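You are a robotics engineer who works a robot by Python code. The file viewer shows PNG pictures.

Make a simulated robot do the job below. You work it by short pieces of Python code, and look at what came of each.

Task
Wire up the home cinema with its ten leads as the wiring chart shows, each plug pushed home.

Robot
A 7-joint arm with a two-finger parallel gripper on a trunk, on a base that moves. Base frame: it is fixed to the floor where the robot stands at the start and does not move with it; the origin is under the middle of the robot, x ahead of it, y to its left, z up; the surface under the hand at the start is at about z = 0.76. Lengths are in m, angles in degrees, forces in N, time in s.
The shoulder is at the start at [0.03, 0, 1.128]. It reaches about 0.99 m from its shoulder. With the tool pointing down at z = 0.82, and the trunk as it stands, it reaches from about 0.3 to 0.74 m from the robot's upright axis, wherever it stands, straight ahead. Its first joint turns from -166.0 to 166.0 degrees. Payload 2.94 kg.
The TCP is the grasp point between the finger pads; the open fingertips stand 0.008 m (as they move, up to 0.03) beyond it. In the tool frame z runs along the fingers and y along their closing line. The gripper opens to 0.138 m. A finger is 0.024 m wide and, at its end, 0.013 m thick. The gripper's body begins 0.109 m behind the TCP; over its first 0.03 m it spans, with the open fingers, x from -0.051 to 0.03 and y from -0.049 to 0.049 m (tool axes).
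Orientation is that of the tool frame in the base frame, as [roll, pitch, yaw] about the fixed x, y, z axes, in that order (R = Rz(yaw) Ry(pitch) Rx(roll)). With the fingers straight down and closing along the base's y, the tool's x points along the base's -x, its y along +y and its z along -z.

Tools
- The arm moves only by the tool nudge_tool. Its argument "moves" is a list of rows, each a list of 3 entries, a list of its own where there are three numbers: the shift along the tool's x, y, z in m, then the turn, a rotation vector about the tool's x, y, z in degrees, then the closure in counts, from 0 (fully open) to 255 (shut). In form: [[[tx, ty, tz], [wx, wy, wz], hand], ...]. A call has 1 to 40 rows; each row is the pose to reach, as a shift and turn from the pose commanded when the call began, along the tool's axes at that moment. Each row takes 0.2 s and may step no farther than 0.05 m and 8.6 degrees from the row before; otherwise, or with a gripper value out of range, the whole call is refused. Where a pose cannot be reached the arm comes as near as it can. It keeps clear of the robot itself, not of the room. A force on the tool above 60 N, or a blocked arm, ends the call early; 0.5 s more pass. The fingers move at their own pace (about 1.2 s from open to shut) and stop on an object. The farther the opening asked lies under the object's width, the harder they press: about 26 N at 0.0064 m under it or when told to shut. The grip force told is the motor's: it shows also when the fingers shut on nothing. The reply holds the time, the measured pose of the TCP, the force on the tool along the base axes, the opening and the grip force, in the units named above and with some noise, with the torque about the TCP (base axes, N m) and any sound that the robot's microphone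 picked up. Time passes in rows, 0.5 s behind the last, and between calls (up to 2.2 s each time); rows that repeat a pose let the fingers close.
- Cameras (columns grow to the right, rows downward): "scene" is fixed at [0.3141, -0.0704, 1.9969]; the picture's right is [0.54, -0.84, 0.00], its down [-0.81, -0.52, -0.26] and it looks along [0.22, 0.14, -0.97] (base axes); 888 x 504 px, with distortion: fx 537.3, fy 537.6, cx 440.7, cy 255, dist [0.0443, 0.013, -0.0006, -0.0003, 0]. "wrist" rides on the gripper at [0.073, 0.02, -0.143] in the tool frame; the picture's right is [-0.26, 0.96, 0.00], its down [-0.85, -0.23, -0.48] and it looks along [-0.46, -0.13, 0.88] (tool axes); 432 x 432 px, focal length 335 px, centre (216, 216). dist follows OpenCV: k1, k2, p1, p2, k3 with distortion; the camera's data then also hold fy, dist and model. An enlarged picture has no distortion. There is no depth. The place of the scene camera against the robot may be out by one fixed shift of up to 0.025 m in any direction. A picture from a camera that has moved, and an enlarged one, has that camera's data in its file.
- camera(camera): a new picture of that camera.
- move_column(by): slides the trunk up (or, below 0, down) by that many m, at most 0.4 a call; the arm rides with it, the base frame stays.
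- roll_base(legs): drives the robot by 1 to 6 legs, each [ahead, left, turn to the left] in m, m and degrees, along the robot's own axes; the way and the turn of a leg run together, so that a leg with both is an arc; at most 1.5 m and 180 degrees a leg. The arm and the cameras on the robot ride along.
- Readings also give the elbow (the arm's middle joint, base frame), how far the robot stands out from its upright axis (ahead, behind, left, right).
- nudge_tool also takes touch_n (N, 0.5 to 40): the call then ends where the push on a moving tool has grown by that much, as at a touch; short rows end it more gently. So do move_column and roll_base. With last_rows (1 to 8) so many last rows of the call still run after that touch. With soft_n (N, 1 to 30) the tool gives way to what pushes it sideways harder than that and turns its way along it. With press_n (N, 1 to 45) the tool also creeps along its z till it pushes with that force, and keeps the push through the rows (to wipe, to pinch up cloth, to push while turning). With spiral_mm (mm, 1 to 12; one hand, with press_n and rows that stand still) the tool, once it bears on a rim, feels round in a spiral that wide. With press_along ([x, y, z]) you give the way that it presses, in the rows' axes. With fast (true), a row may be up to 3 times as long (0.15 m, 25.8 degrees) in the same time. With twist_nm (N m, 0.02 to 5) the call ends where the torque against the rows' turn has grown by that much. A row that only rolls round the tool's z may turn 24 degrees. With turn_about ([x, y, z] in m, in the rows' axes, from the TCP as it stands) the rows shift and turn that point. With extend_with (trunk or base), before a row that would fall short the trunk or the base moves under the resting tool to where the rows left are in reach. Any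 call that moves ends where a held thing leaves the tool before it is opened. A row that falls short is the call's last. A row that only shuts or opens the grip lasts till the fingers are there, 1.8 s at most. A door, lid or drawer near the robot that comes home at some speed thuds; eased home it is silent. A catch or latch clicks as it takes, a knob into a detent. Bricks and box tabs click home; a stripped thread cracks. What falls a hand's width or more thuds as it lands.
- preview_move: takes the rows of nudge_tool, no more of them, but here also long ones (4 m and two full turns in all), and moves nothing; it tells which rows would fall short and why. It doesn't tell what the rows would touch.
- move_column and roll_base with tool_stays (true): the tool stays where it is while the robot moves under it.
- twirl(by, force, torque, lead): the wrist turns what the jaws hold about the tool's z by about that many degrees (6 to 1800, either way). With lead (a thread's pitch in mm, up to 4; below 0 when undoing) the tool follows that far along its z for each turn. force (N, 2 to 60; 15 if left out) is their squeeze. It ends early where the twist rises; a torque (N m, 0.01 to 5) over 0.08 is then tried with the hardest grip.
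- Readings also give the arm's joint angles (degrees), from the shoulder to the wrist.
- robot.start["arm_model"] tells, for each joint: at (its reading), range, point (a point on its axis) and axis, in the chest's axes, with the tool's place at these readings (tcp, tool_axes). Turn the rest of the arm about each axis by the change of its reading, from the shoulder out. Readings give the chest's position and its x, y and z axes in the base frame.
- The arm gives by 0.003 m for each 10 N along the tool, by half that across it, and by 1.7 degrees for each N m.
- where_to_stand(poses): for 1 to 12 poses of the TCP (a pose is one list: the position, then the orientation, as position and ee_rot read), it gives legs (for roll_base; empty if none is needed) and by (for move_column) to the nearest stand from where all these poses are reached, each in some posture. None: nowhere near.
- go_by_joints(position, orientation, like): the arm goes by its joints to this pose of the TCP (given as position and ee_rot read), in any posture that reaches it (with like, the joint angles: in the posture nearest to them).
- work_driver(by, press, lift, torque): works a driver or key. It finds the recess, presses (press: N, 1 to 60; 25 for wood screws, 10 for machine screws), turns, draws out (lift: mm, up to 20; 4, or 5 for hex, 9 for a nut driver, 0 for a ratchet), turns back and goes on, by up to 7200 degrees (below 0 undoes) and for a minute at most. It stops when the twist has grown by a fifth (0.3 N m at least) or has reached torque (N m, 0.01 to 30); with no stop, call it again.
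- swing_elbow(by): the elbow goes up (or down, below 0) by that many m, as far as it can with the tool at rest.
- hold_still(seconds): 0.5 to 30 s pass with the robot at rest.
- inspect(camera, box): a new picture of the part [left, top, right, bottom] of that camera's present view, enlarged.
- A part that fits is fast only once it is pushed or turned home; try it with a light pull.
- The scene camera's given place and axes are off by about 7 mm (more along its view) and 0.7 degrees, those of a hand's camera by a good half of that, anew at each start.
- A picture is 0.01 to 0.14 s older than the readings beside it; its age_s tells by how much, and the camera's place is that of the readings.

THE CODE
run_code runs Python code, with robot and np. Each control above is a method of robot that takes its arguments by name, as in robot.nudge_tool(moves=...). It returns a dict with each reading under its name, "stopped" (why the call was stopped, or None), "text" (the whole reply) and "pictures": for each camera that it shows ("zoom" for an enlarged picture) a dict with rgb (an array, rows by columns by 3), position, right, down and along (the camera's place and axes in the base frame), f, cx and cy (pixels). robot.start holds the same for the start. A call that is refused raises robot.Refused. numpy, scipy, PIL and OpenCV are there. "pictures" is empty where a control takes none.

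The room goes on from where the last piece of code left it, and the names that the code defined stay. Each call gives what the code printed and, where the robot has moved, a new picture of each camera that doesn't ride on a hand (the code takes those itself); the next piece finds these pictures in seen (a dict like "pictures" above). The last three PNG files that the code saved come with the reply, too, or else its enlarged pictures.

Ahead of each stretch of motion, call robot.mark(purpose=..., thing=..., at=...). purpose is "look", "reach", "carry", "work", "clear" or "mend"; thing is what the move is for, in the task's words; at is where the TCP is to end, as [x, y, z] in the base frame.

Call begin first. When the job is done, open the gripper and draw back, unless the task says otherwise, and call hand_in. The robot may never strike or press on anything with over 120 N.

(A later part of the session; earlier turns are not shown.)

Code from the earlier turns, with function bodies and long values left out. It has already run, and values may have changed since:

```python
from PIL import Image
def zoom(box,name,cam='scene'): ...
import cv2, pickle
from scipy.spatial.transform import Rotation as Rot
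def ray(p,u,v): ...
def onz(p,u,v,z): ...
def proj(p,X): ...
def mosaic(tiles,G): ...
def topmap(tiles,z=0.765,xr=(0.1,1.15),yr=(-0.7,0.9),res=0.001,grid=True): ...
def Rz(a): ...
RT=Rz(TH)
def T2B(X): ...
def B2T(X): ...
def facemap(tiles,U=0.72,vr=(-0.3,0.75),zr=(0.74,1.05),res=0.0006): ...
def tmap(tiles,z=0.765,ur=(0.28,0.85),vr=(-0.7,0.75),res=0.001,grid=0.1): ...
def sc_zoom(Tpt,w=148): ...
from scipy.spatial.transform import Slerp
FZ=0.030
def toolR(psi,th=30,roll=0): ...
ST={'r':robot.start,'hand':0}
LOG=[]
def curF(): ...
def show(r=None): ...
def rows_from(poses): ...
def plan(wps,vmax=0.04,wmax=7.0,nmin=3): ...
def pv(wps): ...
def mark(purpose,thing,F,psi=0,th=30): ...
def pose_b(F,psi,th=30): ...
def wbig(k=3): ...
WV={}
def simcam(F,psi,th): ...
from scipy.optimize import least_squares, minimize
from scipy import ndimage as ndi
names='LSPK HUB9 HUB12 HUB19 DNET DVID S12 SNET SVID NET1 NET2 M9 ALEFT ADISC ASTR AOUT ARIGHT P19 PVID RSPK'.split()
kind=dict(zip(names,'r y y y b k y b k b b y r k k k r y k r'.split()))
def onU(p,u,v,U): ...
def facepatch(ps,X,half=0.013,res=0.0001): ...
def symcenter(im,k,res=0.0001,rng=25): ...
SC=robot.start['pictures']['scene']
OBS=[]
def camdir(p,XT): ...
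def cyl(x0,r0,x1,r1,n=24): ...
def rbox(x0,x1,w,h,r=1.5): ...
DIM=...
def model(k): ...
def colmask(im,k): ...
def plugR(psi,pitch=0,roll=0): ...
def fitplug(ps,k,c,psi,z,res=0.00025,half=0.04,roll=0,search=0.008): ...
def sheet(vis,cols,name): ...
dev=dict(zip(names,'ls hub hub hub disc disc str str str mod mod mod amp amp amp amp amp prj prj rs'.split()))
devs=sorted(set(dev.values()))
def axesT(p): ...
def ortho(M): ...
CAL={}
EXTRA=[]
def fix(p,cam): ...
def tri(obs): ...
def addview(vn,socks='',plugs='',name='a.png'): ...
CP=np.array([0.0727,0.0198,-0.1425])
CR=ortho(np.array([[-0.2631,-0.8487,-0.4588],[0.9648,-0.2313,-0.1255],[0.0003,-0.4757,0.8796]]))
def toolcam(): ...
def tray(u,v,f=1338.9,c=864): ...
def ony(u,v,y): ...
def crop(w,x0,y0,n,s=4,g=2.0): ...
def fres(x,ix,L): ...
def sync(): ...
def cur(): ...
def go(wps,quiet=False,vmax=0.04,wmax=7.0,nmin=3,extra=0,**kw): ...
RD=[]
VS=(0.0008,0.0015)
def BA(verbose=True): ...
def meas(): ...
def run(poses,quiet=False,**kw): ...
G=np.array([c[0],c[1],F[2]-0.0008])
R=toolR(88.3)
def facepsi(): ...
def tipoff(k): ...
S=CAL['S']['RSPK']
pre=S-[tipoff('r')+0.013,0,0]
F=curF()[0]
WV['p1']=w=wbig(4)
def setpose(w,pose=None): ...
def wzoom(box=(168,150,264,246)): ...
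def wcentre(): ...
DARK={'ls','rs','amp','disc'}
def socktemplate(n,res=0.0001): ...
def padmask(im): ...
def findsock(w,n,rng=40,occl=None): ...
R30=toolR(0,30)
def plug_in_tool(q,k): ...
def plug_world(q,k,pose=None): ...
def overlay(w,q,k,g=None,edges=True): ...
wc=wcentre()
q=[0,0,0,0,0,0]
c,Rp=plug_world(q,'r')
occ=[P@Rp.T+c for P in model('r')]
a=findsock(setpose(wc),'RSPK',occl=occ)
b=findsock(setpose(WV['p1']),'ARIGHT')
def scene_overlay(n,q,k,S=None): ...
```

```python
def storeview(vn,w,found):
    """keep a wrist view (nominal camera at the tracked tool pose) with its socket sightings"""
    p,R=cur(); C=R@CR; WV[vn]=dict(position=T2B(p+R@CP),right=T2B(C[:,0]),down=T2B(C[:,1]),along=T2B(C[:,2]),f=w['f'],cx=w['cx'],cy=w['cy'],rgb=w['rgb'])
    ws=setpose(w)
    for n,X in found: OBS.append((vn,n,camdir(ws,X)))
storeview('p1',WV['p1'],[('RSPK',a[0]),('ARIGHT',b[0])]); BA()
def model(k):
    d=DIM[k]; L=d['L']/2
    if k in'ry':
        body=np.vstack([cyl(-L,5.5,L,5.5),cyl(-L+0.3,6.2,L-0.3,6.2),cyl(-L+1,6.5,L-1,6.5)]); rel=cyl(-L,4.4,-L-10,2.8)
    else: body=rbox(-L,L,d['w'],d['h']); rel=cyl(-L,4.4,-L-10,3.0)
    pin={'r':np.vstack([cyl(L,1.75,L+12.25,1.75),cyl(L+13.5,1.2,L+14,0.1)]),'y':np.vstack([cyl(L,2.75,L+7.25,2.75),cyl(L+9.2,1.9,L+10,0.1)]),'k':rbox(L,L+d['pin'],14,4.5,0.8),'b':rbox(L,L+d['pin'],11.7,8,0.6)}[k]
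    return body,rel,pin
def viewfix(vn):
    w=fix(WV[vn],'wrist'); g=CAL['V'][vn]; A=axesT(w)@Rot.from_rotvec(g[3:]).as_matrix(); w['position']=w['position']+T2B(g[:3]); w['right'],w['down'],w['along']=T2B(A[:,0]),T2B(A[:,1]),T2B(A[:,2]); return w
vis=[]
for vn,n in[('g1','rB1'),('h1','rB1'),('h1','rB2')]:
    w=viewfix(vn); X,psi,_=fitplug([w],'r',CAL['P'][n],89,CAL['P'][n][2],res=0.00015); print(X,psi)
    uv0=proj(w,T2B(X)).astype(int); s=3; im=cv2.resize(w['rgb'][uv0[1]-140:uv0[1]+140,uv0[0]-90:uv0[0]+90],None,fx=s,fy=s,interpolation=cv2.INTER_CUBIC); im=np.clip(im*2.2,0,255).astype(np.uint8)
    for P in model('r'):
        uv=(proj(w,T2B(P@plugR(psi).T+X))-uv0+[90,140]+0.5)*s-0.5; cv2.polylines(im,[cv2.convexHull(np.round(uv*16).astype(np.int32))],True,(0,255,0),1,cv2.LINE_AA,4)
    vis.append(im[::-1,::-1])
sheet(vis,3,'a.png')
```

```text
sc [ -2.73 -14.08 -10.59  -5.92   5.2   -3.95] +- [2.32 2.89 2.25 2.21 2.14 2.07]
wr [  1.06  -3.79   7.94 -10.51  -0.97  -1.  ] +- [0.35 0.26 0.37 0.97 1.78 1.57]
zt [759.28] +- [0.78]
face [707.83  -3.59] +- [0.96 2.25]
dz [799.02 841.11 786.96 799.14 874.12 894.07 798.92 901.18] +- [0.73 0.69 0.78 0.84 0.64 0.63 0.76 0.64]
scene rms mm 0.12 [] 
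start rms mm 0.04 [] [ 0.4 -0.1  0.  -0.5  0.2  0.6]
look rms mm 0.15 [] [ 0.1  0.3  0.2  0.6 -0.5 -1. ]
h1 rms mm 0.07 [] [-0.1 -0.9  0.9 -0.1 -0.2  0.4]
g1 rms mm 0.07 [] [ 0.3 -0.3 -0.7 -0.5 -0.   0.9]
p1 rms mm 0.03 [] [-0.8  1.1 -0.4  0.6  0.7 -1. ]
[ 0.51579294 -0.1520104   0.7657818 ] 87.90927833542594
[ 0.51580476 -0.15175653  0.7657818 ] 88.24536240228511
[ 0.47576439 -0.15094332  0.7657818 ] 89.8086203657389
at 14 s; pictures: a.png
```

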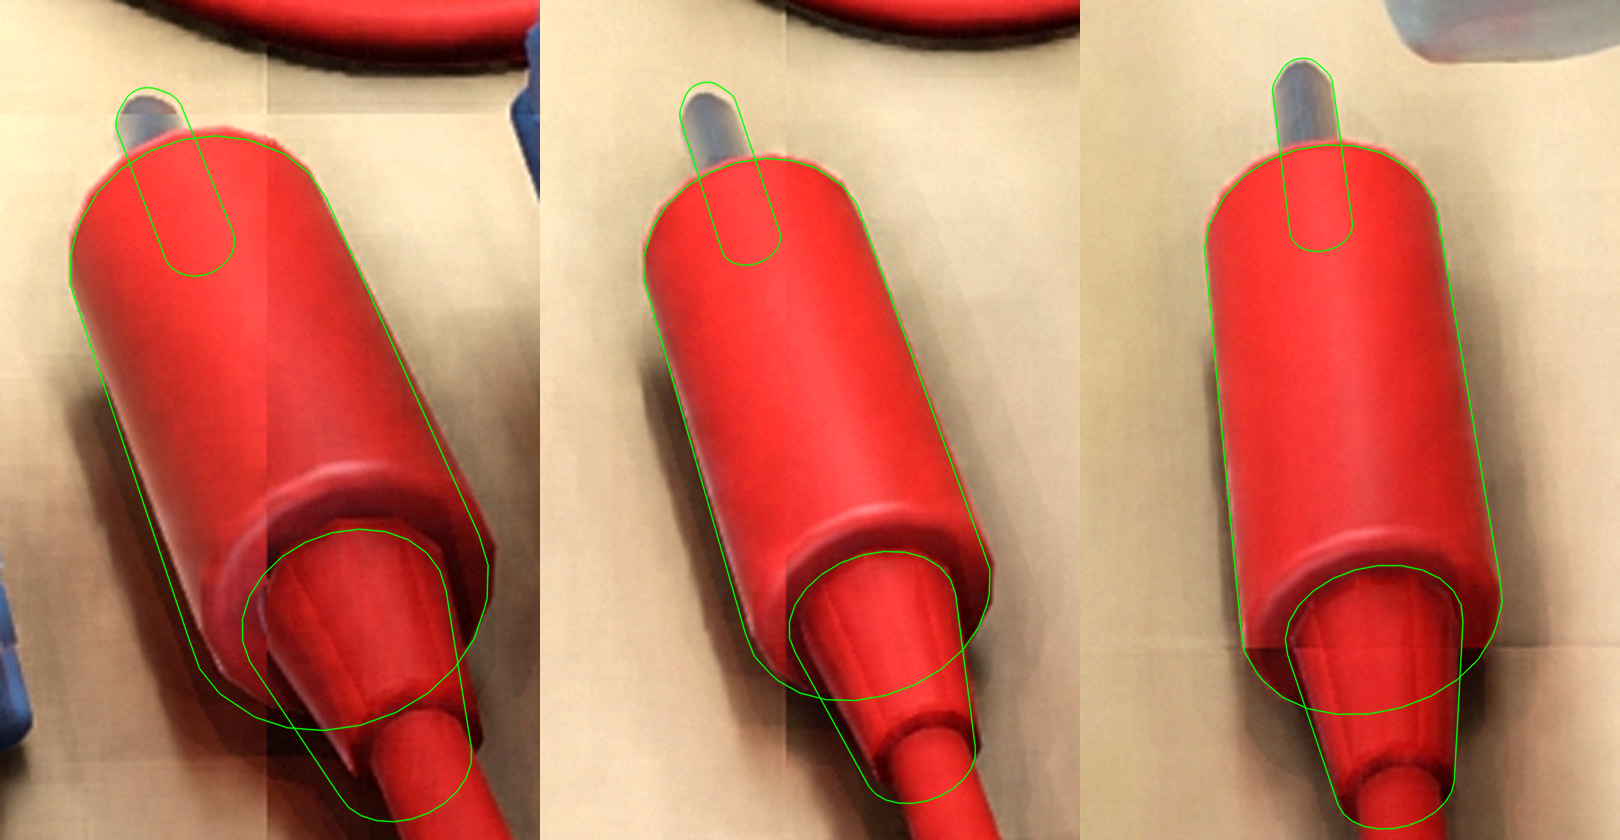

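```python
def model(k):
    d=DIM[k]; L=d['L']/2
    if k in'ry':
        body=np.vstack([cyl(-L,5.5,L,6.45),cyl(-L+0.3,6.15,-L+1,6.45)]); rel=cyl(-L,4.1,-L-10,2.9)
    else: body=rbox(-L,L,d['w'],d['h']); rel=cyl(-L,4.2,-L-10,3.0)
    pin={'r':np.vstack([cyl(L,1.72,L+12.0,1.72),cyl(L+13.3,1.2,L+14,0.3)]),'y':np.vstack([cyl(L,2.72,L+7.25,2.72),cyl(L+9.2,1.9,L+10,0.5)]),'k':rbox(L,L+d['pin'],14,4.5,0.8),'b':rbox(L,L+d['pin'],11.7,8,0.6)}[k]
    return body,rel,pin
def box(x0,x1,y0,y1,z0,z1): return np.array([[x,y,z] for x in(x0,x1) for y in(y0,y1) for z in(z0,z1)])*1e-3
def occluders(cam):
    o=ST['r']['opening']*500
    if cam=='wrist': return [box(-13,13,o-0.9,o+14,-45,29.5)]
    return [box(-32,32,-51,51,-200,-105),box(-56,-25,-22,22,-165,-105),box(-14,14,o-.5,o+15,-10,30),box(-14,14,-o-15,-o+.5,-10,30),box(-18,18,o,o+28,-110,-2),box(-18,18,-o-28,-o,-110,-2)]
def edgepts(w,cam,q,k,pose,srch,step):
    c,Rp=plug_world(q,k,pose); p,R=pose; parts=model(k); o=B2T(w['position']); mmpx=np.linalg.norm(c-o)/w['f']*1e3
    UV=[proj(w,T2B(P@Rp.T+c)).astype(np.float32) for P in parts]; H=[cv2.convexHull(uv,returnPoints=False)[:,0] for uv in UV]; HP=[uv[h] for uv,h in zip(UV,H)]
    OC=[cv2.convexHull(proj(w,T2B(P@R.T+p)).astype(np.float32)) for P in occluders(cam)]
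    img=cv2.GaussianBlur(np.log(w['rgb'].astype(np.float32)+12),(0,0),0.8); out=[]; L=DIM[k]['L']/2000
    for pi,(P,uv,h) in enumerate(zip(parts,UV,H)):
        ctr=uv[h].mean(0); acc=0
        for a,b in zip(h,np.roll(h,-1)):
            l=np.linalg.norm(uv[b]-uv[a])*mmpx
            if l<1e-6: continue
            while acc<l:
                t=acc/l; acc+=step; X=P[a]*(1-t)+P[b]*t; m=uv[a]*(1-t)+uv[b]*t; n=np.array([uv[b][1]-uv[a][1],uv[a][0]-uv[b][0]]); n/=np.linalg.norm(n)
                if n@(m-ctr)<0: n=-n
                pt=(float(m[0]),float(m[1]))
                if pi==1 and X[0]<-L-0.0095: continue
                if pi==2 and X[0]<L+0.0005: continue
                if any(cv2.pointPolygonTest(HP[j],pt,True)>-0.3/mmpx for j in range(3) if j!=pi and not(pi==0 and j==2)): continue
                if any(cv2.pointPolygonTest(Q,pt,True)>-0.4/mmpx for Q in OC): continue
                s=np.linspace(-srch,srch,41)/mmpx; tt=np.array([-n[1],n[0]]); S=m+s[:,None,None]*n+np.array([-0.25,0,0.25])[None,:,None]/mmpx*tt
                if S.min()<1 or S[...,0].max()>img.shape[1]-2 or S[...,1].max()>img.shape[0]-2: continue
                v=cv2.remap(img,S[...,0].astype(np.float32),S[...,1].astype(np.float32),cv2.INTER_LINEAR).mean(1)
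                d=np.gradient(v,axis=0)/(s[1]-s[0]); ch=d-d.mean(1,keepdims=True); g=np.sqrt((d**2).sum(1)+(4 if pi<2 and k!='k' else 0)*(ch**2).sum(1))
                gw=g*np.exp(-0.5*(s*mmpx/srch)**2); j=gw.argmax()
                if 0<j<40 and g[j]>0.04: out.append((X,m+s[j]*n,n,mmpx,pi))
            acc-=l
    return out
def align(n,q0=None,others='auto',use_scene=True,name='a.png',qs=(0.7,0.2,0.6,0.7,2.0,0.7),store=True,wide=True):
    k=kind[n]; q0=np.array(ST.get('q',np.zeros(6)) if q0 is None else q0,float); wc=wcentre(); wb=wbig(4); ws=setpose(wc); wbs=setpose(wb); p0,R0=cur(); S=CAL['S'][n]
    c,Rp=plug_world(q0,k); occ=[P@Rp.T+c for P in model(k)]
    found=[]; vis=[]; X,sc,fr,v=findsock(ws,n,occl=occ); vis.append(v); txt='%s %s %.2f/%.2f'%(n,np.round((X-S)[1:]*1e3,1),sc,fr)
    if sc>0.55: found.append((n,X,0.08e-3))
    for m in names:
        if m==n or m in DONE: continue
        uv=proj(wbs,T2B(CAL['S'][m]))
        if uv.min()<25 or uv.max()>1703: continue
        X,sc,fr,v=findsock(wbs,m)
        if sc>0.8 and fr>0.8: found.append((m,X,0.2e-3)); vis.append(v); txt+='; %s %s'%(m,np.round((X-CAL['S'][m])[1:]*1e3,1))
    print(txt); o0=B2T(ws['position'])
    sp=fix(sc_zoom(S+[-0.015,0.015,0]),'scene')
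    Xs,scs,frs,_=findsock(sp,n,rng=25); 
    if scs>0.6: sp['position']=sp['position']+T2B(S-Xs)
    def pose(x): dR=Rot.from_rotvec(x[3:6]*1e-3).as_matrix(); return p0+x[:3]*1e-3,dR@R0
    x=np.r_[np.zeros(6),q0]; E={}
    def res(x):
        ps=pose(x); o,A=toolcam(); oc=ps[0]+ps[1]@o; dR=ps[1]@R0.T; r=[x[:3]/1.2,x[3:6]/1.5,(x[6:]-q0)/qs]
        for m,X,sg in found:
            d=dR@(X-o0); d/=np.linalg.norm(d); v=CAL['S'][m]-oc; r.append((v-d*(v@d))/sg)
        c,Rp=plug_world(x[6:],k,ps)
        for cam,pts in E.items():
            if not pts: continue
            w=setpose(wc,ps) if cam=='wrist' else sp; uv=proj(w,T2B(np.array([a[0] for a in pts])@Rp.T+c))
            e=((uv-np.array([a[1] for a in pts]))*np.array([a[2] for a in pts])).sum(1)*pts[0][3]
            r.append(e/(0.2 if cam=='wrist' else 0.45)*np.array([0.4 if a[4]==1 else 1 for a in pts]))
        return np.concatenate(r)
    x=least_squares(res,x).x
    for srch in([1.8,1.2,0.7,0.5] if wide else [0.9,0.6,0.5]):
        E['wrist']=edgepts(setpose(wc,pose(x)),'wrist',x[6:],k,pose(x),srch,0.7)
        if use_scene: E['scene']=edgepts(sp,'scene',x[6:],k,pose(x),srch+0.5,0.7)
        s=least_squares(res,x,loss='soft_l1'); x=s.x
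    ps=pose(x); c,Rp=plug_world(x[6:],k,ps); tip=c+Rp[:,0]*tipoff(k)
    print('tool shift',np.round(x[:6],1),'q',np.round(x[6:],2),'edges',{a:len(b) for a,b in E.items()},'scene socket %.2f'%scs,np.round((Xs-S)*1e3,1)); print('socket - tip mm',np.round((S-tip)*1e3,2))
    # picture
    w=setpose(wc,ps); im=np.clip(wc['rgb']*(135/max(np.percentile(wc['rgb'],85),20)),0,255).astype(np.uint8).copy()
    for P in model(k): cv2.polylines(im,[cv2.convexHull(np.round(proj(w,T2B(P@Rp.T+c))*16).astype(np.int32))],True,(0,255,0),1,cv2.LINE_AA,4)
    for a in E['wrist']: cv2.circle(im,(int(round(a[1][0])),int(round(a[1][1]))),1,(255,255,255),-1)
    cv2.drawMarker(im,tuple(np.round(proj(w,T2B(S))).astype(int).tolist()),(255,0,255),0,10,1)
    im=im[::-1,::-1][170:812,210:690]
    u0=proj(sp,T2B(S+[-0.018,0,0])).astype(int); z=4; x0,y0=max(u0[0]-60,0),max(u0[1]-80,0); si=cv2.resize(sp['rgb'][y0:y0+160,x0:x0+120],None,fx=z,fy=z,interpolation=cv2.INTER_CUBIC)
    si=np.clip(si*(170/max(np.percentile(si,90),20)),0,255).astype(np.uint8).copy(); f=lambda uv:(uv-[x0,y0]+0.5)*z-0.5
    for P in model(k): cv2.polylines(si,[cv2.convexHull(np.round(f(proj(sp,T2B(P@Rp.T+c)))*16).astype(np.int32))],True,(0,255,0),1,cv2.LINE_AA,4)
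    for a in E.get('scene',[]): cv2.circle(si,tuple(np.round(f(a[1])).astype(int).tolist()),1,(255,60,60),-1)
    cv2.drawMarker(si,tuple(np.round(f(proj(sp,T2B(S)))).astype(int).tolist()),(255,0,255),0,10,1)
    out=np.zeros((642,480*2+214+300,3),np.uint8); out[:im.shape[0],:480]=im; out[:si.shape[0],480:480+si.shape[1]]=si
    for i,v in enumerate(vis[:3]): out[214*i:214*i+214,960:1174]=cv2.resize(v,(214,214))
    out[:300,1174:]=np.clip(cv2.resize(wb['rgb'][::-1,::-1],(300,300),interpolation=cv2.INTER_AREA)*1.5,0,255)
    Image.fromarray(out).save(name)
    ST['al']=dict(n=n,pose=ps,q=x[6:].copy(),found=found,wb=wb,pose0=(p0,R0),sc=(sp,c,Rp)); return ST['al']
DONE=[]
al=align('RSPK',q0=np.zeros(6))
```

```text
RSPK [-1.1  0.9] 0.93/0.45; ARIGHT [-1.8  1.1]
tool shift [-1.   1.2 -0.4 -0.5  0.1  0.5] q [-0.24 -0.18  0.21  0.59 -0.78  0.02] edges {'wrist': 53, 'scene': 0} scene socket 0.82 [ 0.  -0.1  0.1]
socket - tip mm [14.74 -2.95  1.83]
at 14 s; pictures: a.png
```

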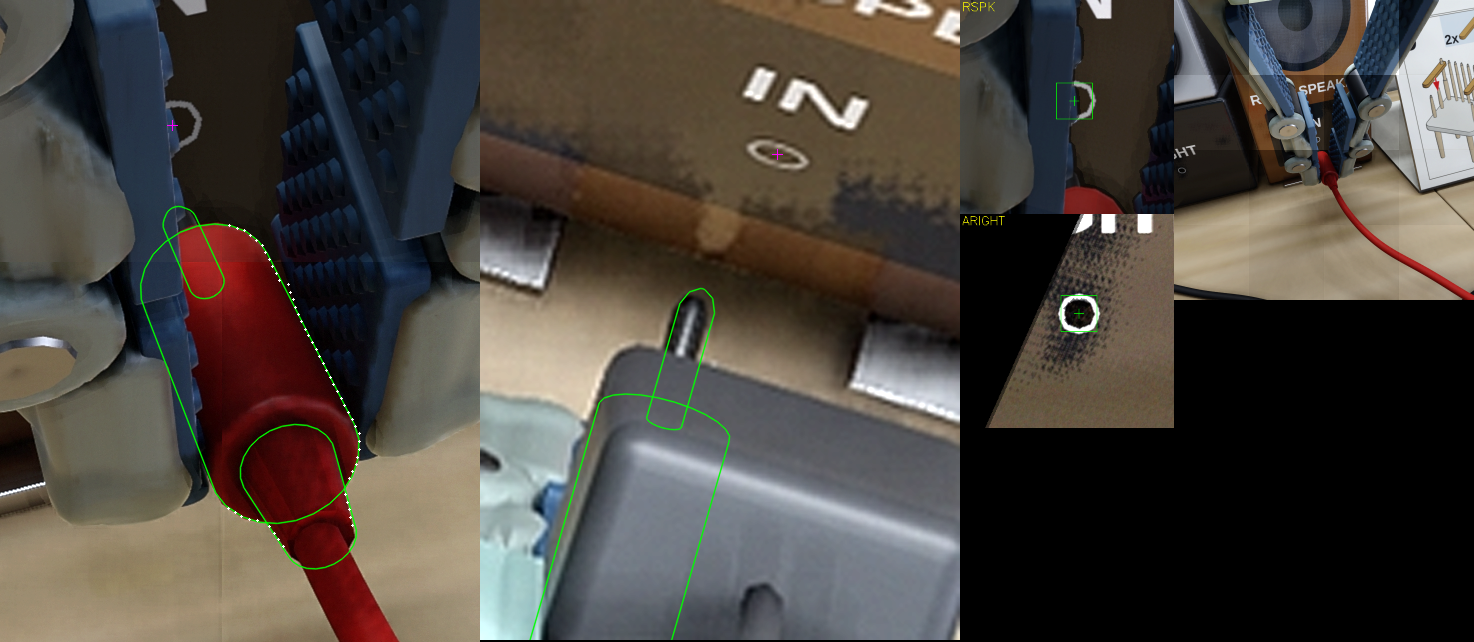

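```python
def occluders(cam):
    o=ST['r']['opening']*500
    if cam=='wrist': return [box(-13,13,o-0.9,o+14,-45,29.5)]
    return [box(-31,31,-50,50,-200,-109),box(-51,-25,-18,18,-160,-118),box(-13,13,o-.5,o+15,-10,30),box(-13,13,-o-15,-o+.5,-10,30),box(-17,17,o+1,o+26,-110,-2),box(-17,17,-o-26,-o-1,-110,-2)]
al=align('RSPK',q0=np.zeros(6))
def insert_poses(al,over=0.002,adj=(0,0,0),step=0.003):
    n=al['n']; k=kind[n]; q=al['q']; S=CAL['S'][n]+np.array(adj)*1e-3; ST['pose']=al['pose']; p,R=cur(); c,Rp=plug_world(q,k); tip=c+Rp[:,0]*tipoff(k)
    Rt=plugR(facepsi()); Rpt=plug_in_tool(q,k)[1]; Rn=Rt@Rpt.T
    if k in'ry':
        Rn=Rot.from_rotvec(np.cross(Rp[:,0],Rt[:,0])).as_matrix()@R
    tl=R.T@(tip-p); ax=Rt[:,0]; gap=(S-tip)@ax; lat=(S-tip)-gap*ax; sl=Slerp([0,1],Rot.from_matrix([R,Rn])); pin=DIM[k]['pin']*1e-3
    d=list(np.linspace(0,gap-0.005,4)[1:])+list(np.linspace(gap-0.005,gap+pin+over,int(np.ceil((0.005+pin+over)/step))+1)[1:]); poses=[]
    for i,s in enumerate(d):
        a=[0.45,0.85,1][i] if i<3 else 1; Ri=sl(a).as_matrix(); t=tip+lat*a+ax*s; poses.append((t-Ri@tl+Ri[:,2]*FZ,Ri,255))
    ST['ins']=dict(n=n,tl=tl,S=S,ax=ax,R=Rn); return poses
def depth():
    I=ST['ins']; out=[]
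    for p,R in(cur(),ST['meas']): out.append(np.round((p+R@I['tl']-I['S'])*1e3,1))
    return out
poses=insert_poses(al)
mark('work','red lead, plug into RIGHT SPEAKER: IN',poses[-1][0])
r=run(poses,touch_n=5); print('tip - socket',depth())
def quick(n,name='b.png'):
    S=CAL['S'][n]; wc=wcentre(); im=np.clip(wc['rgb']*(135/max(np.percentile(wc['rgb'],85),20)),0,255).astype(np.uint8)[::-1,::-1][170:812,210:690]
    sp=fix(sc_zoom(S+[-0.015,0.015,0]),'scene'); u0=proj(sp,T2B(S+[-0.018,0,0])).astype(int); x0,y0=max(u0[0]-60,0),max(u0[1]-80,0); si=cv2.resize(sp['rgb'][y0:y0+160,x0:x0+120],None,fx=4,fy=4,interpolation=cv2.INTER_CUBIC)
    si=np.clip(si*(170/max(np.percentile(si,90),20)),0,255).astype(np.uint8); out=np.zeros((642,960,3),np.uint8); out[:,:480]=im; out[:si.shape[0],480:480+si.shape[1]]=si; Image.fromarray(out).save(name)
quick('RSPK')
```

```text
RSPK [-1.1  0.9] 0.93/0.45; ARIGHT [-1.8  1.1]
tool shift [-1.5  1.3 -0.1 -0.7 -0.  -0.3] q [-1.96  0.18  1.55  0.71 -1.53  0.01] edges {'wrist': 53, 'scene': 17} scene socket 0.82 [ 0.  -0.1  0.1]
socket - tip mm [17.01 -3.45  0.6 ]
10 rows; measured - target mm [-6.6 -1.1  1.2]
F [ 0.6911 -0.2355  0.7986] psi -0.46 th 31.47 roll -0.27 | fT [ 1.2  0.6 -0.9] tq [ 0.07 -0.04  0.05] open 0.0127 grip 25.9 | j [16.2, 54.5, 9.3, 88.3, 33.2, 10.6, -57.9] stop: stopped in row 10: the force on the tool changed by as much as was asked; the commanded pose now lies on the row's line, as far along as the tool got
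    joints allow a turn about the tool's z of: [260.0, -200.0]
    stopped in row 10: the force on the tool changed by as much as was asked; the commanded pose now lies on the row's line, as far along as the tool got
tip - socket [array([ 9.4, -1. ,  1.2]), array([ 9.4, -1. ,  1.2])]
at 17 s; pictures: scene, a.png, b.png
```

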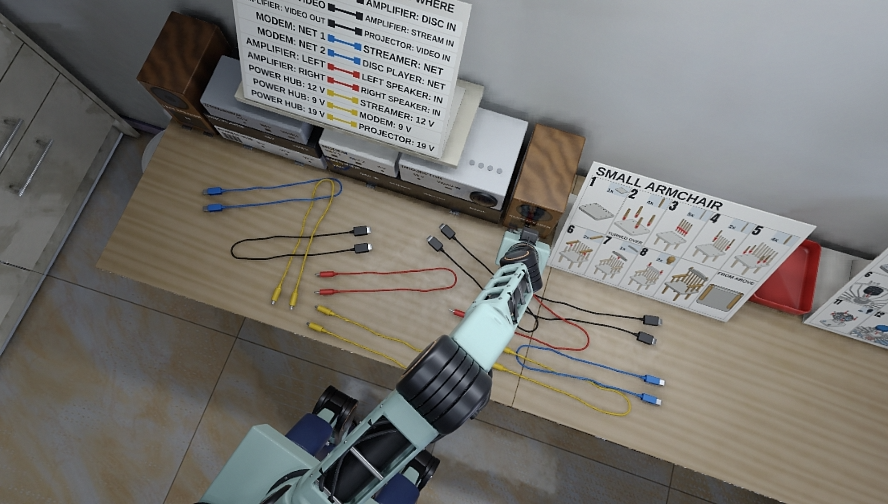

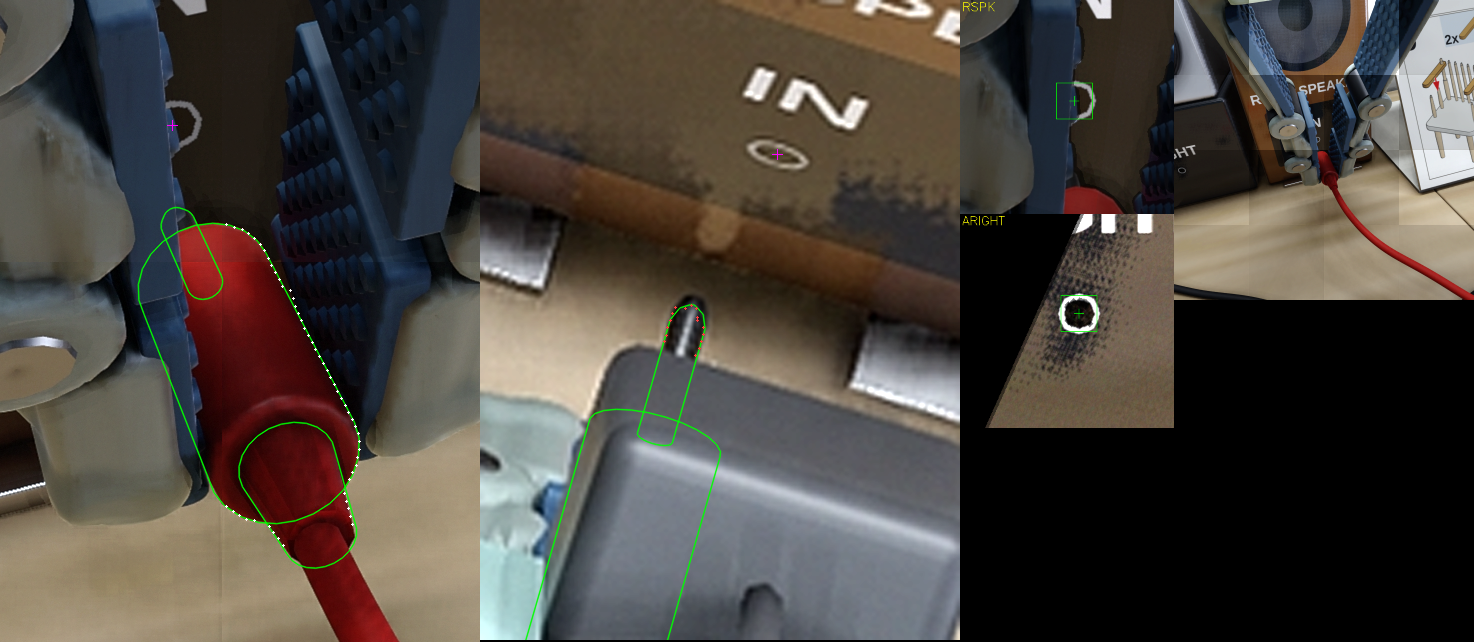

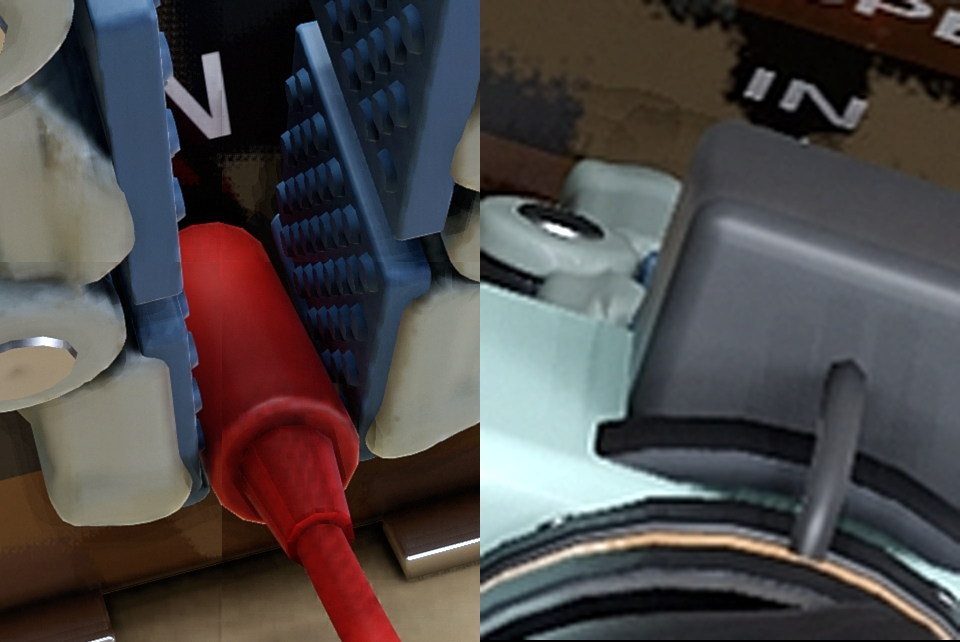

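```python
F,_,_,_=curF(); R=cur()[1]; ax=ST['ins']['ax']
poses=[(F+ax*d,R,255) for d in(0.0015,0.003,0.0045,0.0058,0.0066,0.0066,0.0066)]
r=run(poses); print('tip - socket',depth()); quick('RSPK')
```

```text
7 rows; measured - target mm [-3.   0.6 -0. ]
F [ 0.6969 -0.2353  0.7983] psi -0.46 th 31.47 roll -0.27 | fT [-7.   1.5  0.7] tq [0.03 0.12 0.04] open 0.0127 grip 25.9 | j [14.8, 54.9, 7.8, 86.9, 33.0, 12.0, -56.8] stop: None
    mean force: [-7.26, -0.18, 1.46]
    joints allow a turn about the tool's z of: [260.0, -200.0]
    heard: snap
tip - socket [array([15.2, -0.9,  0.9]), array([13. , -0.4,  1. ])]
at 18 s; pictures: scene, b.png
```

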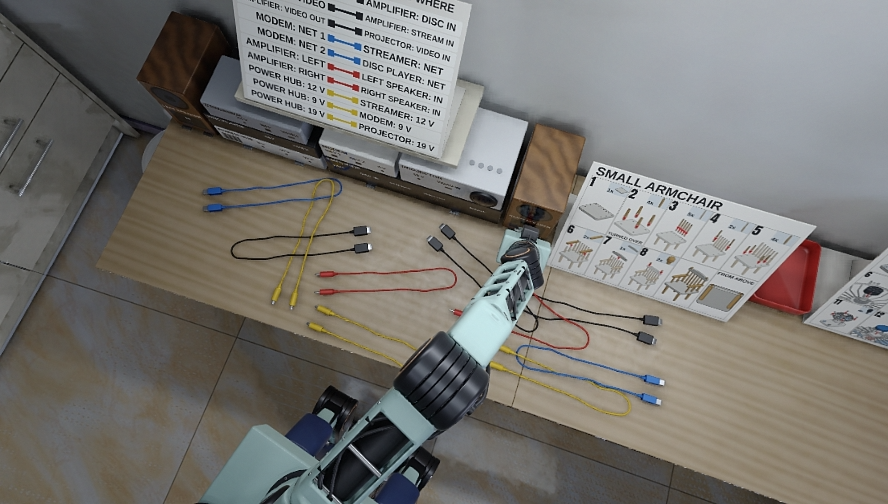

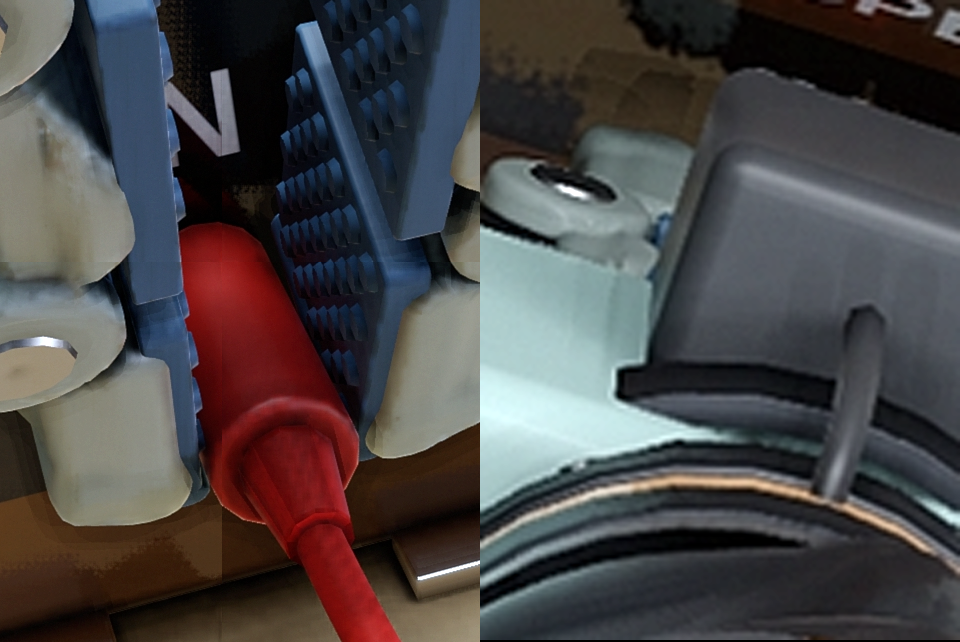

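```python
F,_,_,_=curF(); R=cur()[1]
r=run([(F-ax*d,R,255) for d in(0.0014,0.0024,0.0024,0.0024)]); print('tip - socket',depth())
```

```text
4 rows; measured - target mm [0.2 1.  0.1]
F [ 0.6948 -0.235   0.7983] psi -0.46 th 31.47 roll -0.27 | fT [-3.   0.5  0.5] tq [0.04 0.06 0.04] open 0.0127 grip 25.7 | j [15.3, 54.9, 8.3, 87.2, 33.0, 11.6, -57.1] stop: None
    mean force: [-3.2, 0.5, 0.74]
    joints allow a turn about the tool's z of: [260.0, -200.0]
tip - socket [array([13.1, -0.6,  0.8]), array([13. ,  0.2,  0.8])]
at 19 s; pictures: scene
```

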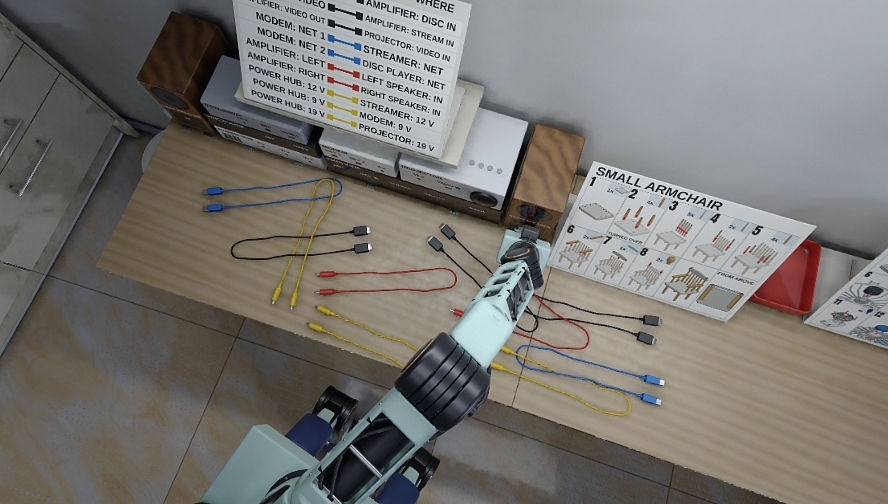

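```python
F,_,_,_=curF(); R=cur()[1]
r=run([(F-ax*d,R,255) for d in(0.0015,0.003,0.003,0.003)]); print('tip - socket',depth()); quick('RSPK')
```

```text
4 rows; measured - target mm [ 2.3  0.3 -0.9]
F [ 0.6925 -0.2349  0.798 ] psi -0.45 th 31.47 roll -0.26 | fT [ 2.2  1.2 -0.3] tq [ 0.   -0.03  0.03] open 0.0127 grip 26.2 | j [15.7, 54.8, 8.9, 87.6, 33.1, 11.0, -57.4] stop: None
    mean force: [1.78, 0.89, -0.34]
    joints allow a turn about the tool's z of: [260.0, -200.0]
tip - socket [array([10.8, -0.5,  0.6]), array([12.4, -0.3, -0.1])]
at 20 s; pictures: scene, b.png
```

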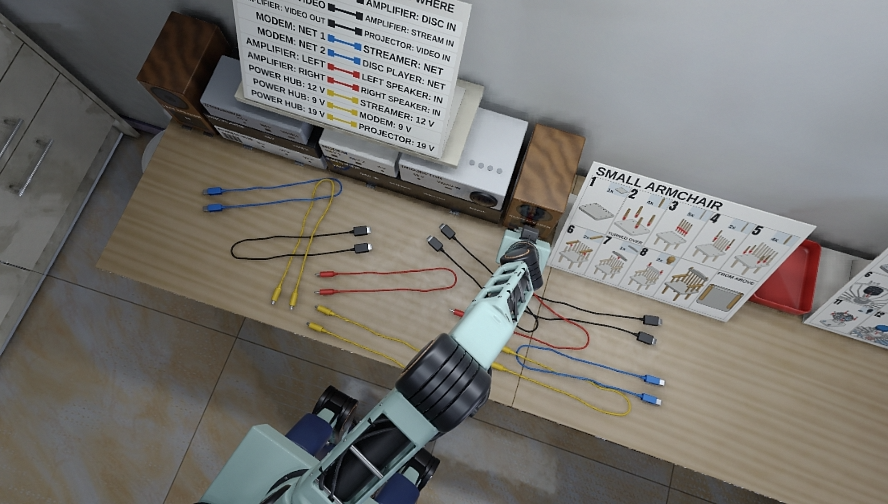

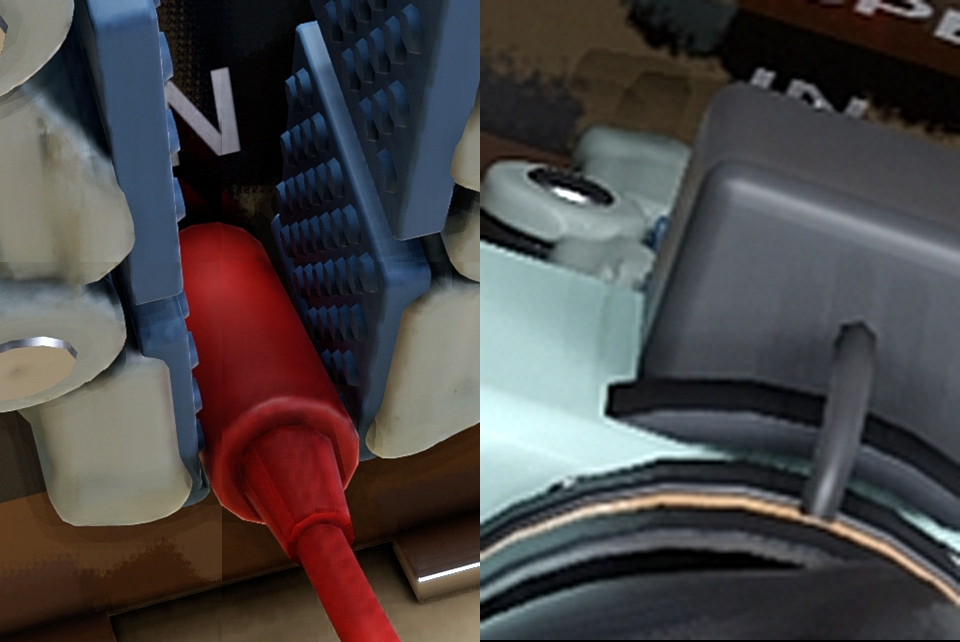

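```python
def cnt(mm): return int(round(np.interp(mm,[0,27.9,37.3,138],[255,203,185,0])))
OPEN={'r':cnt(28),'y':cnt(28),'b':cnt(30),'k':cnt(33)}
def leave(n,wps,nextmark,back=0.045,opn=None,**kw):
    """open, draw back along the fingers, and go on through wps"""
    k=kind[n]; F,psi,th,roll=curF(); R=cur()[1]; h=opn or OPEN[k]; F1=F-R[:,2]*back+[-0.005,0,0]
    mark('clear','plug in '+LABEL[n],F1,psi,th)
    run([(F,R,h),(F,R,h)],quiet=True); print('released: open',ST['r']['opening'],'f',np.round(B2T(ST['r']['force']),1)); DONE.append(n)
    ST['psi']=psi; mark(*nextmark)
    return go([(F1,psi,th,h)]+wps,**kw)
LABEL=dict(LSPK='LEFT SPEAKER: IN',RSPK='RIGHT SPEAKER: IN',HUB9='POWER HUB: 9 V',HUB12='POWER HUB: 12 V',HUB19='POWER HUB: 19 V',DNET='DISC PLAYER: NET',DVID='DISC PLAYER: VIDEO',S12='STREAMER: 12 V',SNET='STREAMER: NET',SVID='STREAMER: VIDEO',NET1='MODEM: NET 1',NET2='MODEM: NET 2',M9='MODEM: 9 V',ALEFT='AMPLIFIER: LEFT',ADISC='AMPLIFIER: DISC IN',ASTR='AMPLIFIER: STREAM IN',AOUT='AMPLIFIER: VIDEO OUT',ARIGHT='AMPLIFIER: RIGHT',P19='PROJECTOR: 19 V',PVID='PROJECTOR: VIDEO IN')
COL=dict(r='red',y='yellow',k='black',b='blue')
def thing(n): return '%s lead, plug for %s'%(COL[kind[n]],LABEL[n])
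def hover(c,psi,up=0.035,back=0.012): return np.array([c[0]-back*np.cos(np.radians(psi)),c[1]-back*np.sin(np.radians(psi)),c[2]+up])
c=CAL['P']['rB2']
leave('RSPK',[([0.56,-0.20,0.85],45,30,OPEN['r']),(hover(c,90),90,30,OPEN['r'])],('reach',thing('ARIGHT'),c,90))
def scene_tiles(ur=(0.3,0.75),vr=(-0.7,0.7),w=220):
    c=proj(SC,T2B([[u,v,0.76] for u in ur for v in vr])); x0,y0=np.clip(c.min(0)-8,0,None); x1,y1=np.minimum(c.max(0)+8,[888,504]); h=int(w*504/888); out=[]
    xs=np.linspace(x0,max(x0,x1-w),max(1,int(np.ceil((x1-x0-w)/(w-14)))+1)); ys=np.linspace(y0,max(y0,y1-h),max(1,int(np.ceil((y1-y0-h)/(h-14)))+1))
    for y in ys:
        for x in xs:
            x=int(min(x,888-w)); y=int(min(y,504-h)); out.append(fix(robot.inspect(camera='scene',box=[x,y,x+w,y+h])['pictures']['zoom'],'scene'))
    return out
def seeplug(k,c,psi,name='a.png',roll=0,search=0.008,scene=True):
    z=CAL['zt']+DIM[k]['h']/2000; w=setpose(wbig(4)); X,p1,im=fitplug([w],k,c,psi,z,res=0.0002,search=search,roll=roll); vis=[im]; print('wrist',np.round(X,4),round(p1,1))
    if scene:
        X2,p2,im2=fitplug([fix(sc_zoom([c[0],c[1],z]),'scene')],k,X,p1,z,res=0.0002,search=0.004,roll=roll); vis.append(im2); print('scene',np.round(X2,4),round(p2,1))
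    vis.append(cv2.resize(np.clip(w['rgb'][::-1,::-1]*1.5,0,255).astype(np.uint8),im.shape[:2],interpolation=cv2.INTER_AREA)); sheet(vis,len(vis),name); return X,p1
X,psi=seeplug('r',c,90)
Image.fromarray(sc_zoom(CAL['S']['RSPK']+[-0.02,0.015,0])['rgb']).save('b.png')
```

```text
released: open 0.0281 f [ 0.3 -0.7 -0.5]
17 rows; measured - target mm [ 2.1 -0.3  1.1]
F [ 0.4768 -0.1633  0.8013] psi 89.99 th 30.08 roll 0.00 | fT [0.6 0.5 0. ] tq [-0.01  0.   -0.03] open 0.0281 grip 0.1 | j [41.7, 57.3, 31.2, 90.6, -1.3, 54.4, -122.7] stop: None
    joints allow a turn about the tool's z of: [340.0, -90.0]
wrist [ 0.4743 -0.1518  0.7658] 89.2
scene [ 0.4759 -0.151   0.7658] 91.1
at 25 s; pictures: scene, a.png, b.png
```

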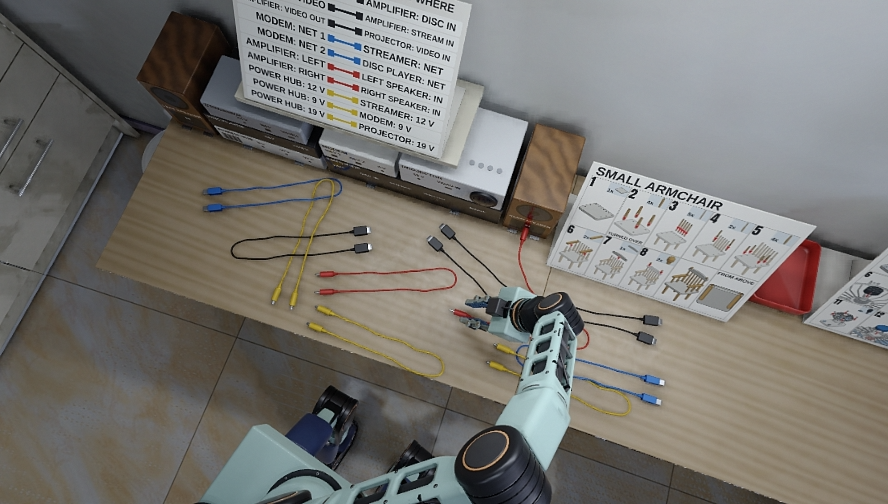

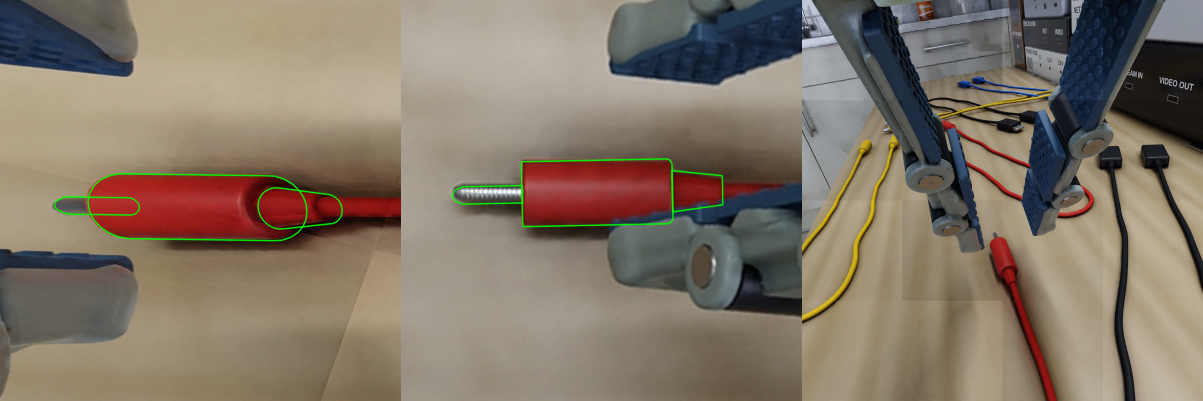

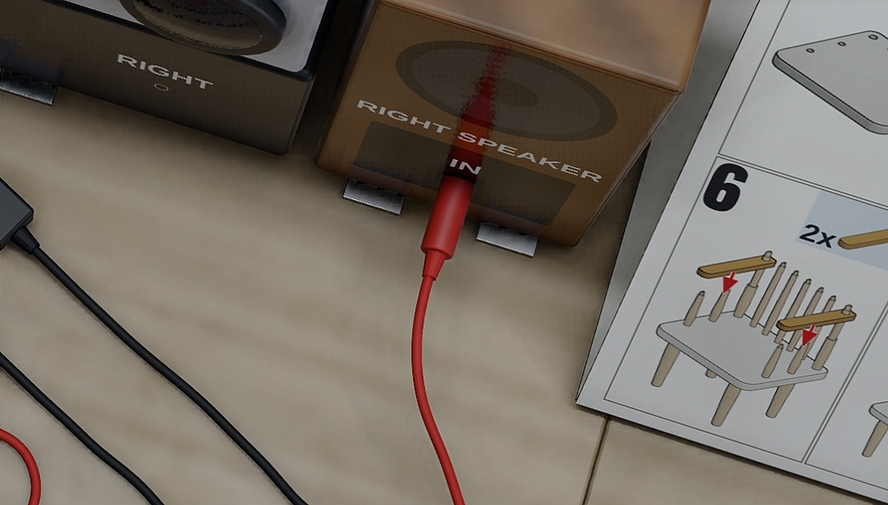

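```python
def edgepts(w,cam,q,k,pose,srch,step):
    c,Rp=plug_world(q,k,pose); p,R=pose; parts=model(k); o=B2T(w['position']); mmpx=np.linalg.norm(c-o)/w['f']*1e3
    UV=[proj(w,T2B(P@Rp.T+c)).astype(np.float32) for P in parts]; H=[cv2.convexHull(uv,returnPoints=False)[:,0] for uv in UV]; HP=[uv[h] for uv,h in zip(UV,H)]
    OC=[cv2.convexHull(proj(w,T2B(P@R.T+p)).astype(np.float32)) for P in occluders(cam)]
    img=cv2.GaussianBlur(np.log(w['rgb'].astype(np.float32)+12),(0,0),0.8) if cam=='wrist' else w['rgb'].astype(np.float32); out=[]; L=DIM[k]['L']/2000
    for pi,(P,uv,h) in enumerate(zip(parts,UV,H)):
        ctr=uv[h].mean(0); acc=0
        for a,b in zip(h,np.roll(h,-1)):
            l=np.linalg.norm(uv[b]-uv[a])*mmpx
            if l<1e-6: continue
            while acc<l:
                t=acc/l; acc+=step; X=P[a]*(1-t)+P[b]*t; m=uv[a]*(1-t)+uv[b]*t; n=np.array([uv[b][1]-uv[a][1],uv[a][0]-uv[b][0]]); n/=np.linalg.norm(n)
                if n@(m-ctr)<0: n=-n
                pt=(float(m[0]),float(m[1]))
                if pi==1 and (X[0]<-L-0.0095 or cam=='scene'): continue
                if pi==2 and X[0]<L+0.0005: continue
                if cam=='scene' and X[0]<L-0.003: continue
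                if any(cv2.pointPolygonTest(HP[j],pt,True)>-0.3/mmpx for j in range(3) if j!=pi and not(pi==0 and j==2 and cam=='wrist')): continue
                if any(cv2.pointPolygonTest(Q,pt,True)>-0.4/mmpx for Q in OC): continue
                s=np.linspace(-srch,srch,41)/mmpx; tt=np.array([-n[1],n[0]]); S=m+s[:,None,None]*n+np.array([-0.25,0,0.25])[None,:,None]/mmpx*tt
                if S.min()<1 or S[...,0].max()>img.shape[1]-2 or S[...,1].max()>img.shape[0]-2: continue
                v=cv2.remap(img,S[...,0].astype(np.float32),S[...,1].astype(np.float32),cv2.INTER_LINEAR).mean(1)
                if cam=='scene':
                    bg=v[-4:].mean(0); dd=np.linalg.norm(v-bg,axis=1); th=min(0.5*dd.max(),0.42*np.linalg.norm(bg)+8)
                    if dd.max()>22:
                        j=np.nonzero(dd>th)[0].max()
                        if j<38: out.append((X,m+(s[j]+(s[1]-s[0])/2)*n,n,mmpx,pi))
                    continue
                d=np.gradient(v,axis=0)/(s[1]-s[0]); ch=d-d.mean(1,keepdims=True); g=np.sqrt((d**2).sum(1)+(4 if pi<2 and k!='k' else 0)*(ch**2).sum(1))
                gw=g*np.exp(-0.5*(s*mmpx/srch)**2); j=gw.argmax()
                if 0<j<40 and g[j]>0.04: out.append((X,m+s[j]*n,n,mmpx,pi))
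            acc-=l
    return out
ZG=0.7655
def grasp(k,c,psi,via=[],th=30,h=None):
    h=h or ST['hand']; G=np.array([c[0],c[1],ZG]); R=toolR(psi,th)
    poses,K=plan(via+[(G,psi,th,h)],vmax=0.04 if via else 0.015); poses+=[(G,R,h),(G,R,255),(G,R,255),(G,R,255)]; ST['psi']=psi
    r=run(poses); ST['q']=np.array([0,0,(CAL['zt']+DIM[k]['h']/2000-ZG)*1e3,0,0,0]); ok=abs(r['opening']*1e3-DIM[k]['w']+0.4)<1.0 and r['stopped'] is None
    print('grasp ok' if ok else 'GRASP DOUBTFUL'); return ok
def prepose(n,gap=0.013):
    k=kind[n]; q=ST['q']; return CAL['S'][n]-[tipoff(k)+gap+q[0]*1e-3,-0.001,q[2]*1e-3]
def carry(n,via,lift=0.025,**kw):
    pre=prepose(n); mark('carry',thing(n),pre); F,psi,th,_=curF(); psi=ST['psi']
    go([(F+[0,0,lift],psi,th,255)]*(lift>0)+[(v[0],v[1],30,255) for v in via]+[(pre,facepsi(),30,255)],**kw); ST['psi']=0
    return align(n)
if grasp('r',[0.4746,-0.1514],89.5):
    al=carry('ARIGHT',[([0.57,-0.125,0.81],35)])
```

```text
9 rows; measured - target mm [ 0.  -0.8 -0.1]
F [ 0.4746 -0.1517  0.7655] psi 89.49 th 29.99 roll -0.01 | fT [ 0.3 -0.2  0.6] tq [-0.02  0.03  0.  ] open 0.0128 grip 25.9 | j [40.5, 60.5, 30.2, 91.8, -2.1, 49.4, -122.5] stop: None
    mean force: [-0.18, -0.32, 0.66]
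    joints allow a turn about the tool's z of: [340.0, -90.0]
grasp ok
16 rows; measured - target mm [-1.7  0.6 -0.7]
F [ 0.6654 -0.1129  0.7984] psi 0.27 th 30.02 roll -0.02 | fT [-0.4 -0.6 -0.4] tq [-0.01  0.   -0.04] open 0.0128 grip 25.7 | j [5.0, 48.2, 9.1, 102.1, 41.8, 1.2, -57.0] stop: None
    joints allow a turn about the tool's z of: [270.0, -230.0]
ARIGHT [-0.5  1.4] 0.93/0.34; AOUT [-1.6  1.5]; PVID [-1.2  0.6]
tool shift [-1.9  0.7 -0.4 -0.3  0.1  0. ] q [ 0.02  0.31  1.5   0.68 -0.65  0.01] edges {'wrist': 51, 'scene': 21} scene socket 0.82 [0. 0. 0.]
socket - tip mm [15.78 -2.83 -0.17]
at 31 s; pictures: scene, a.png
```

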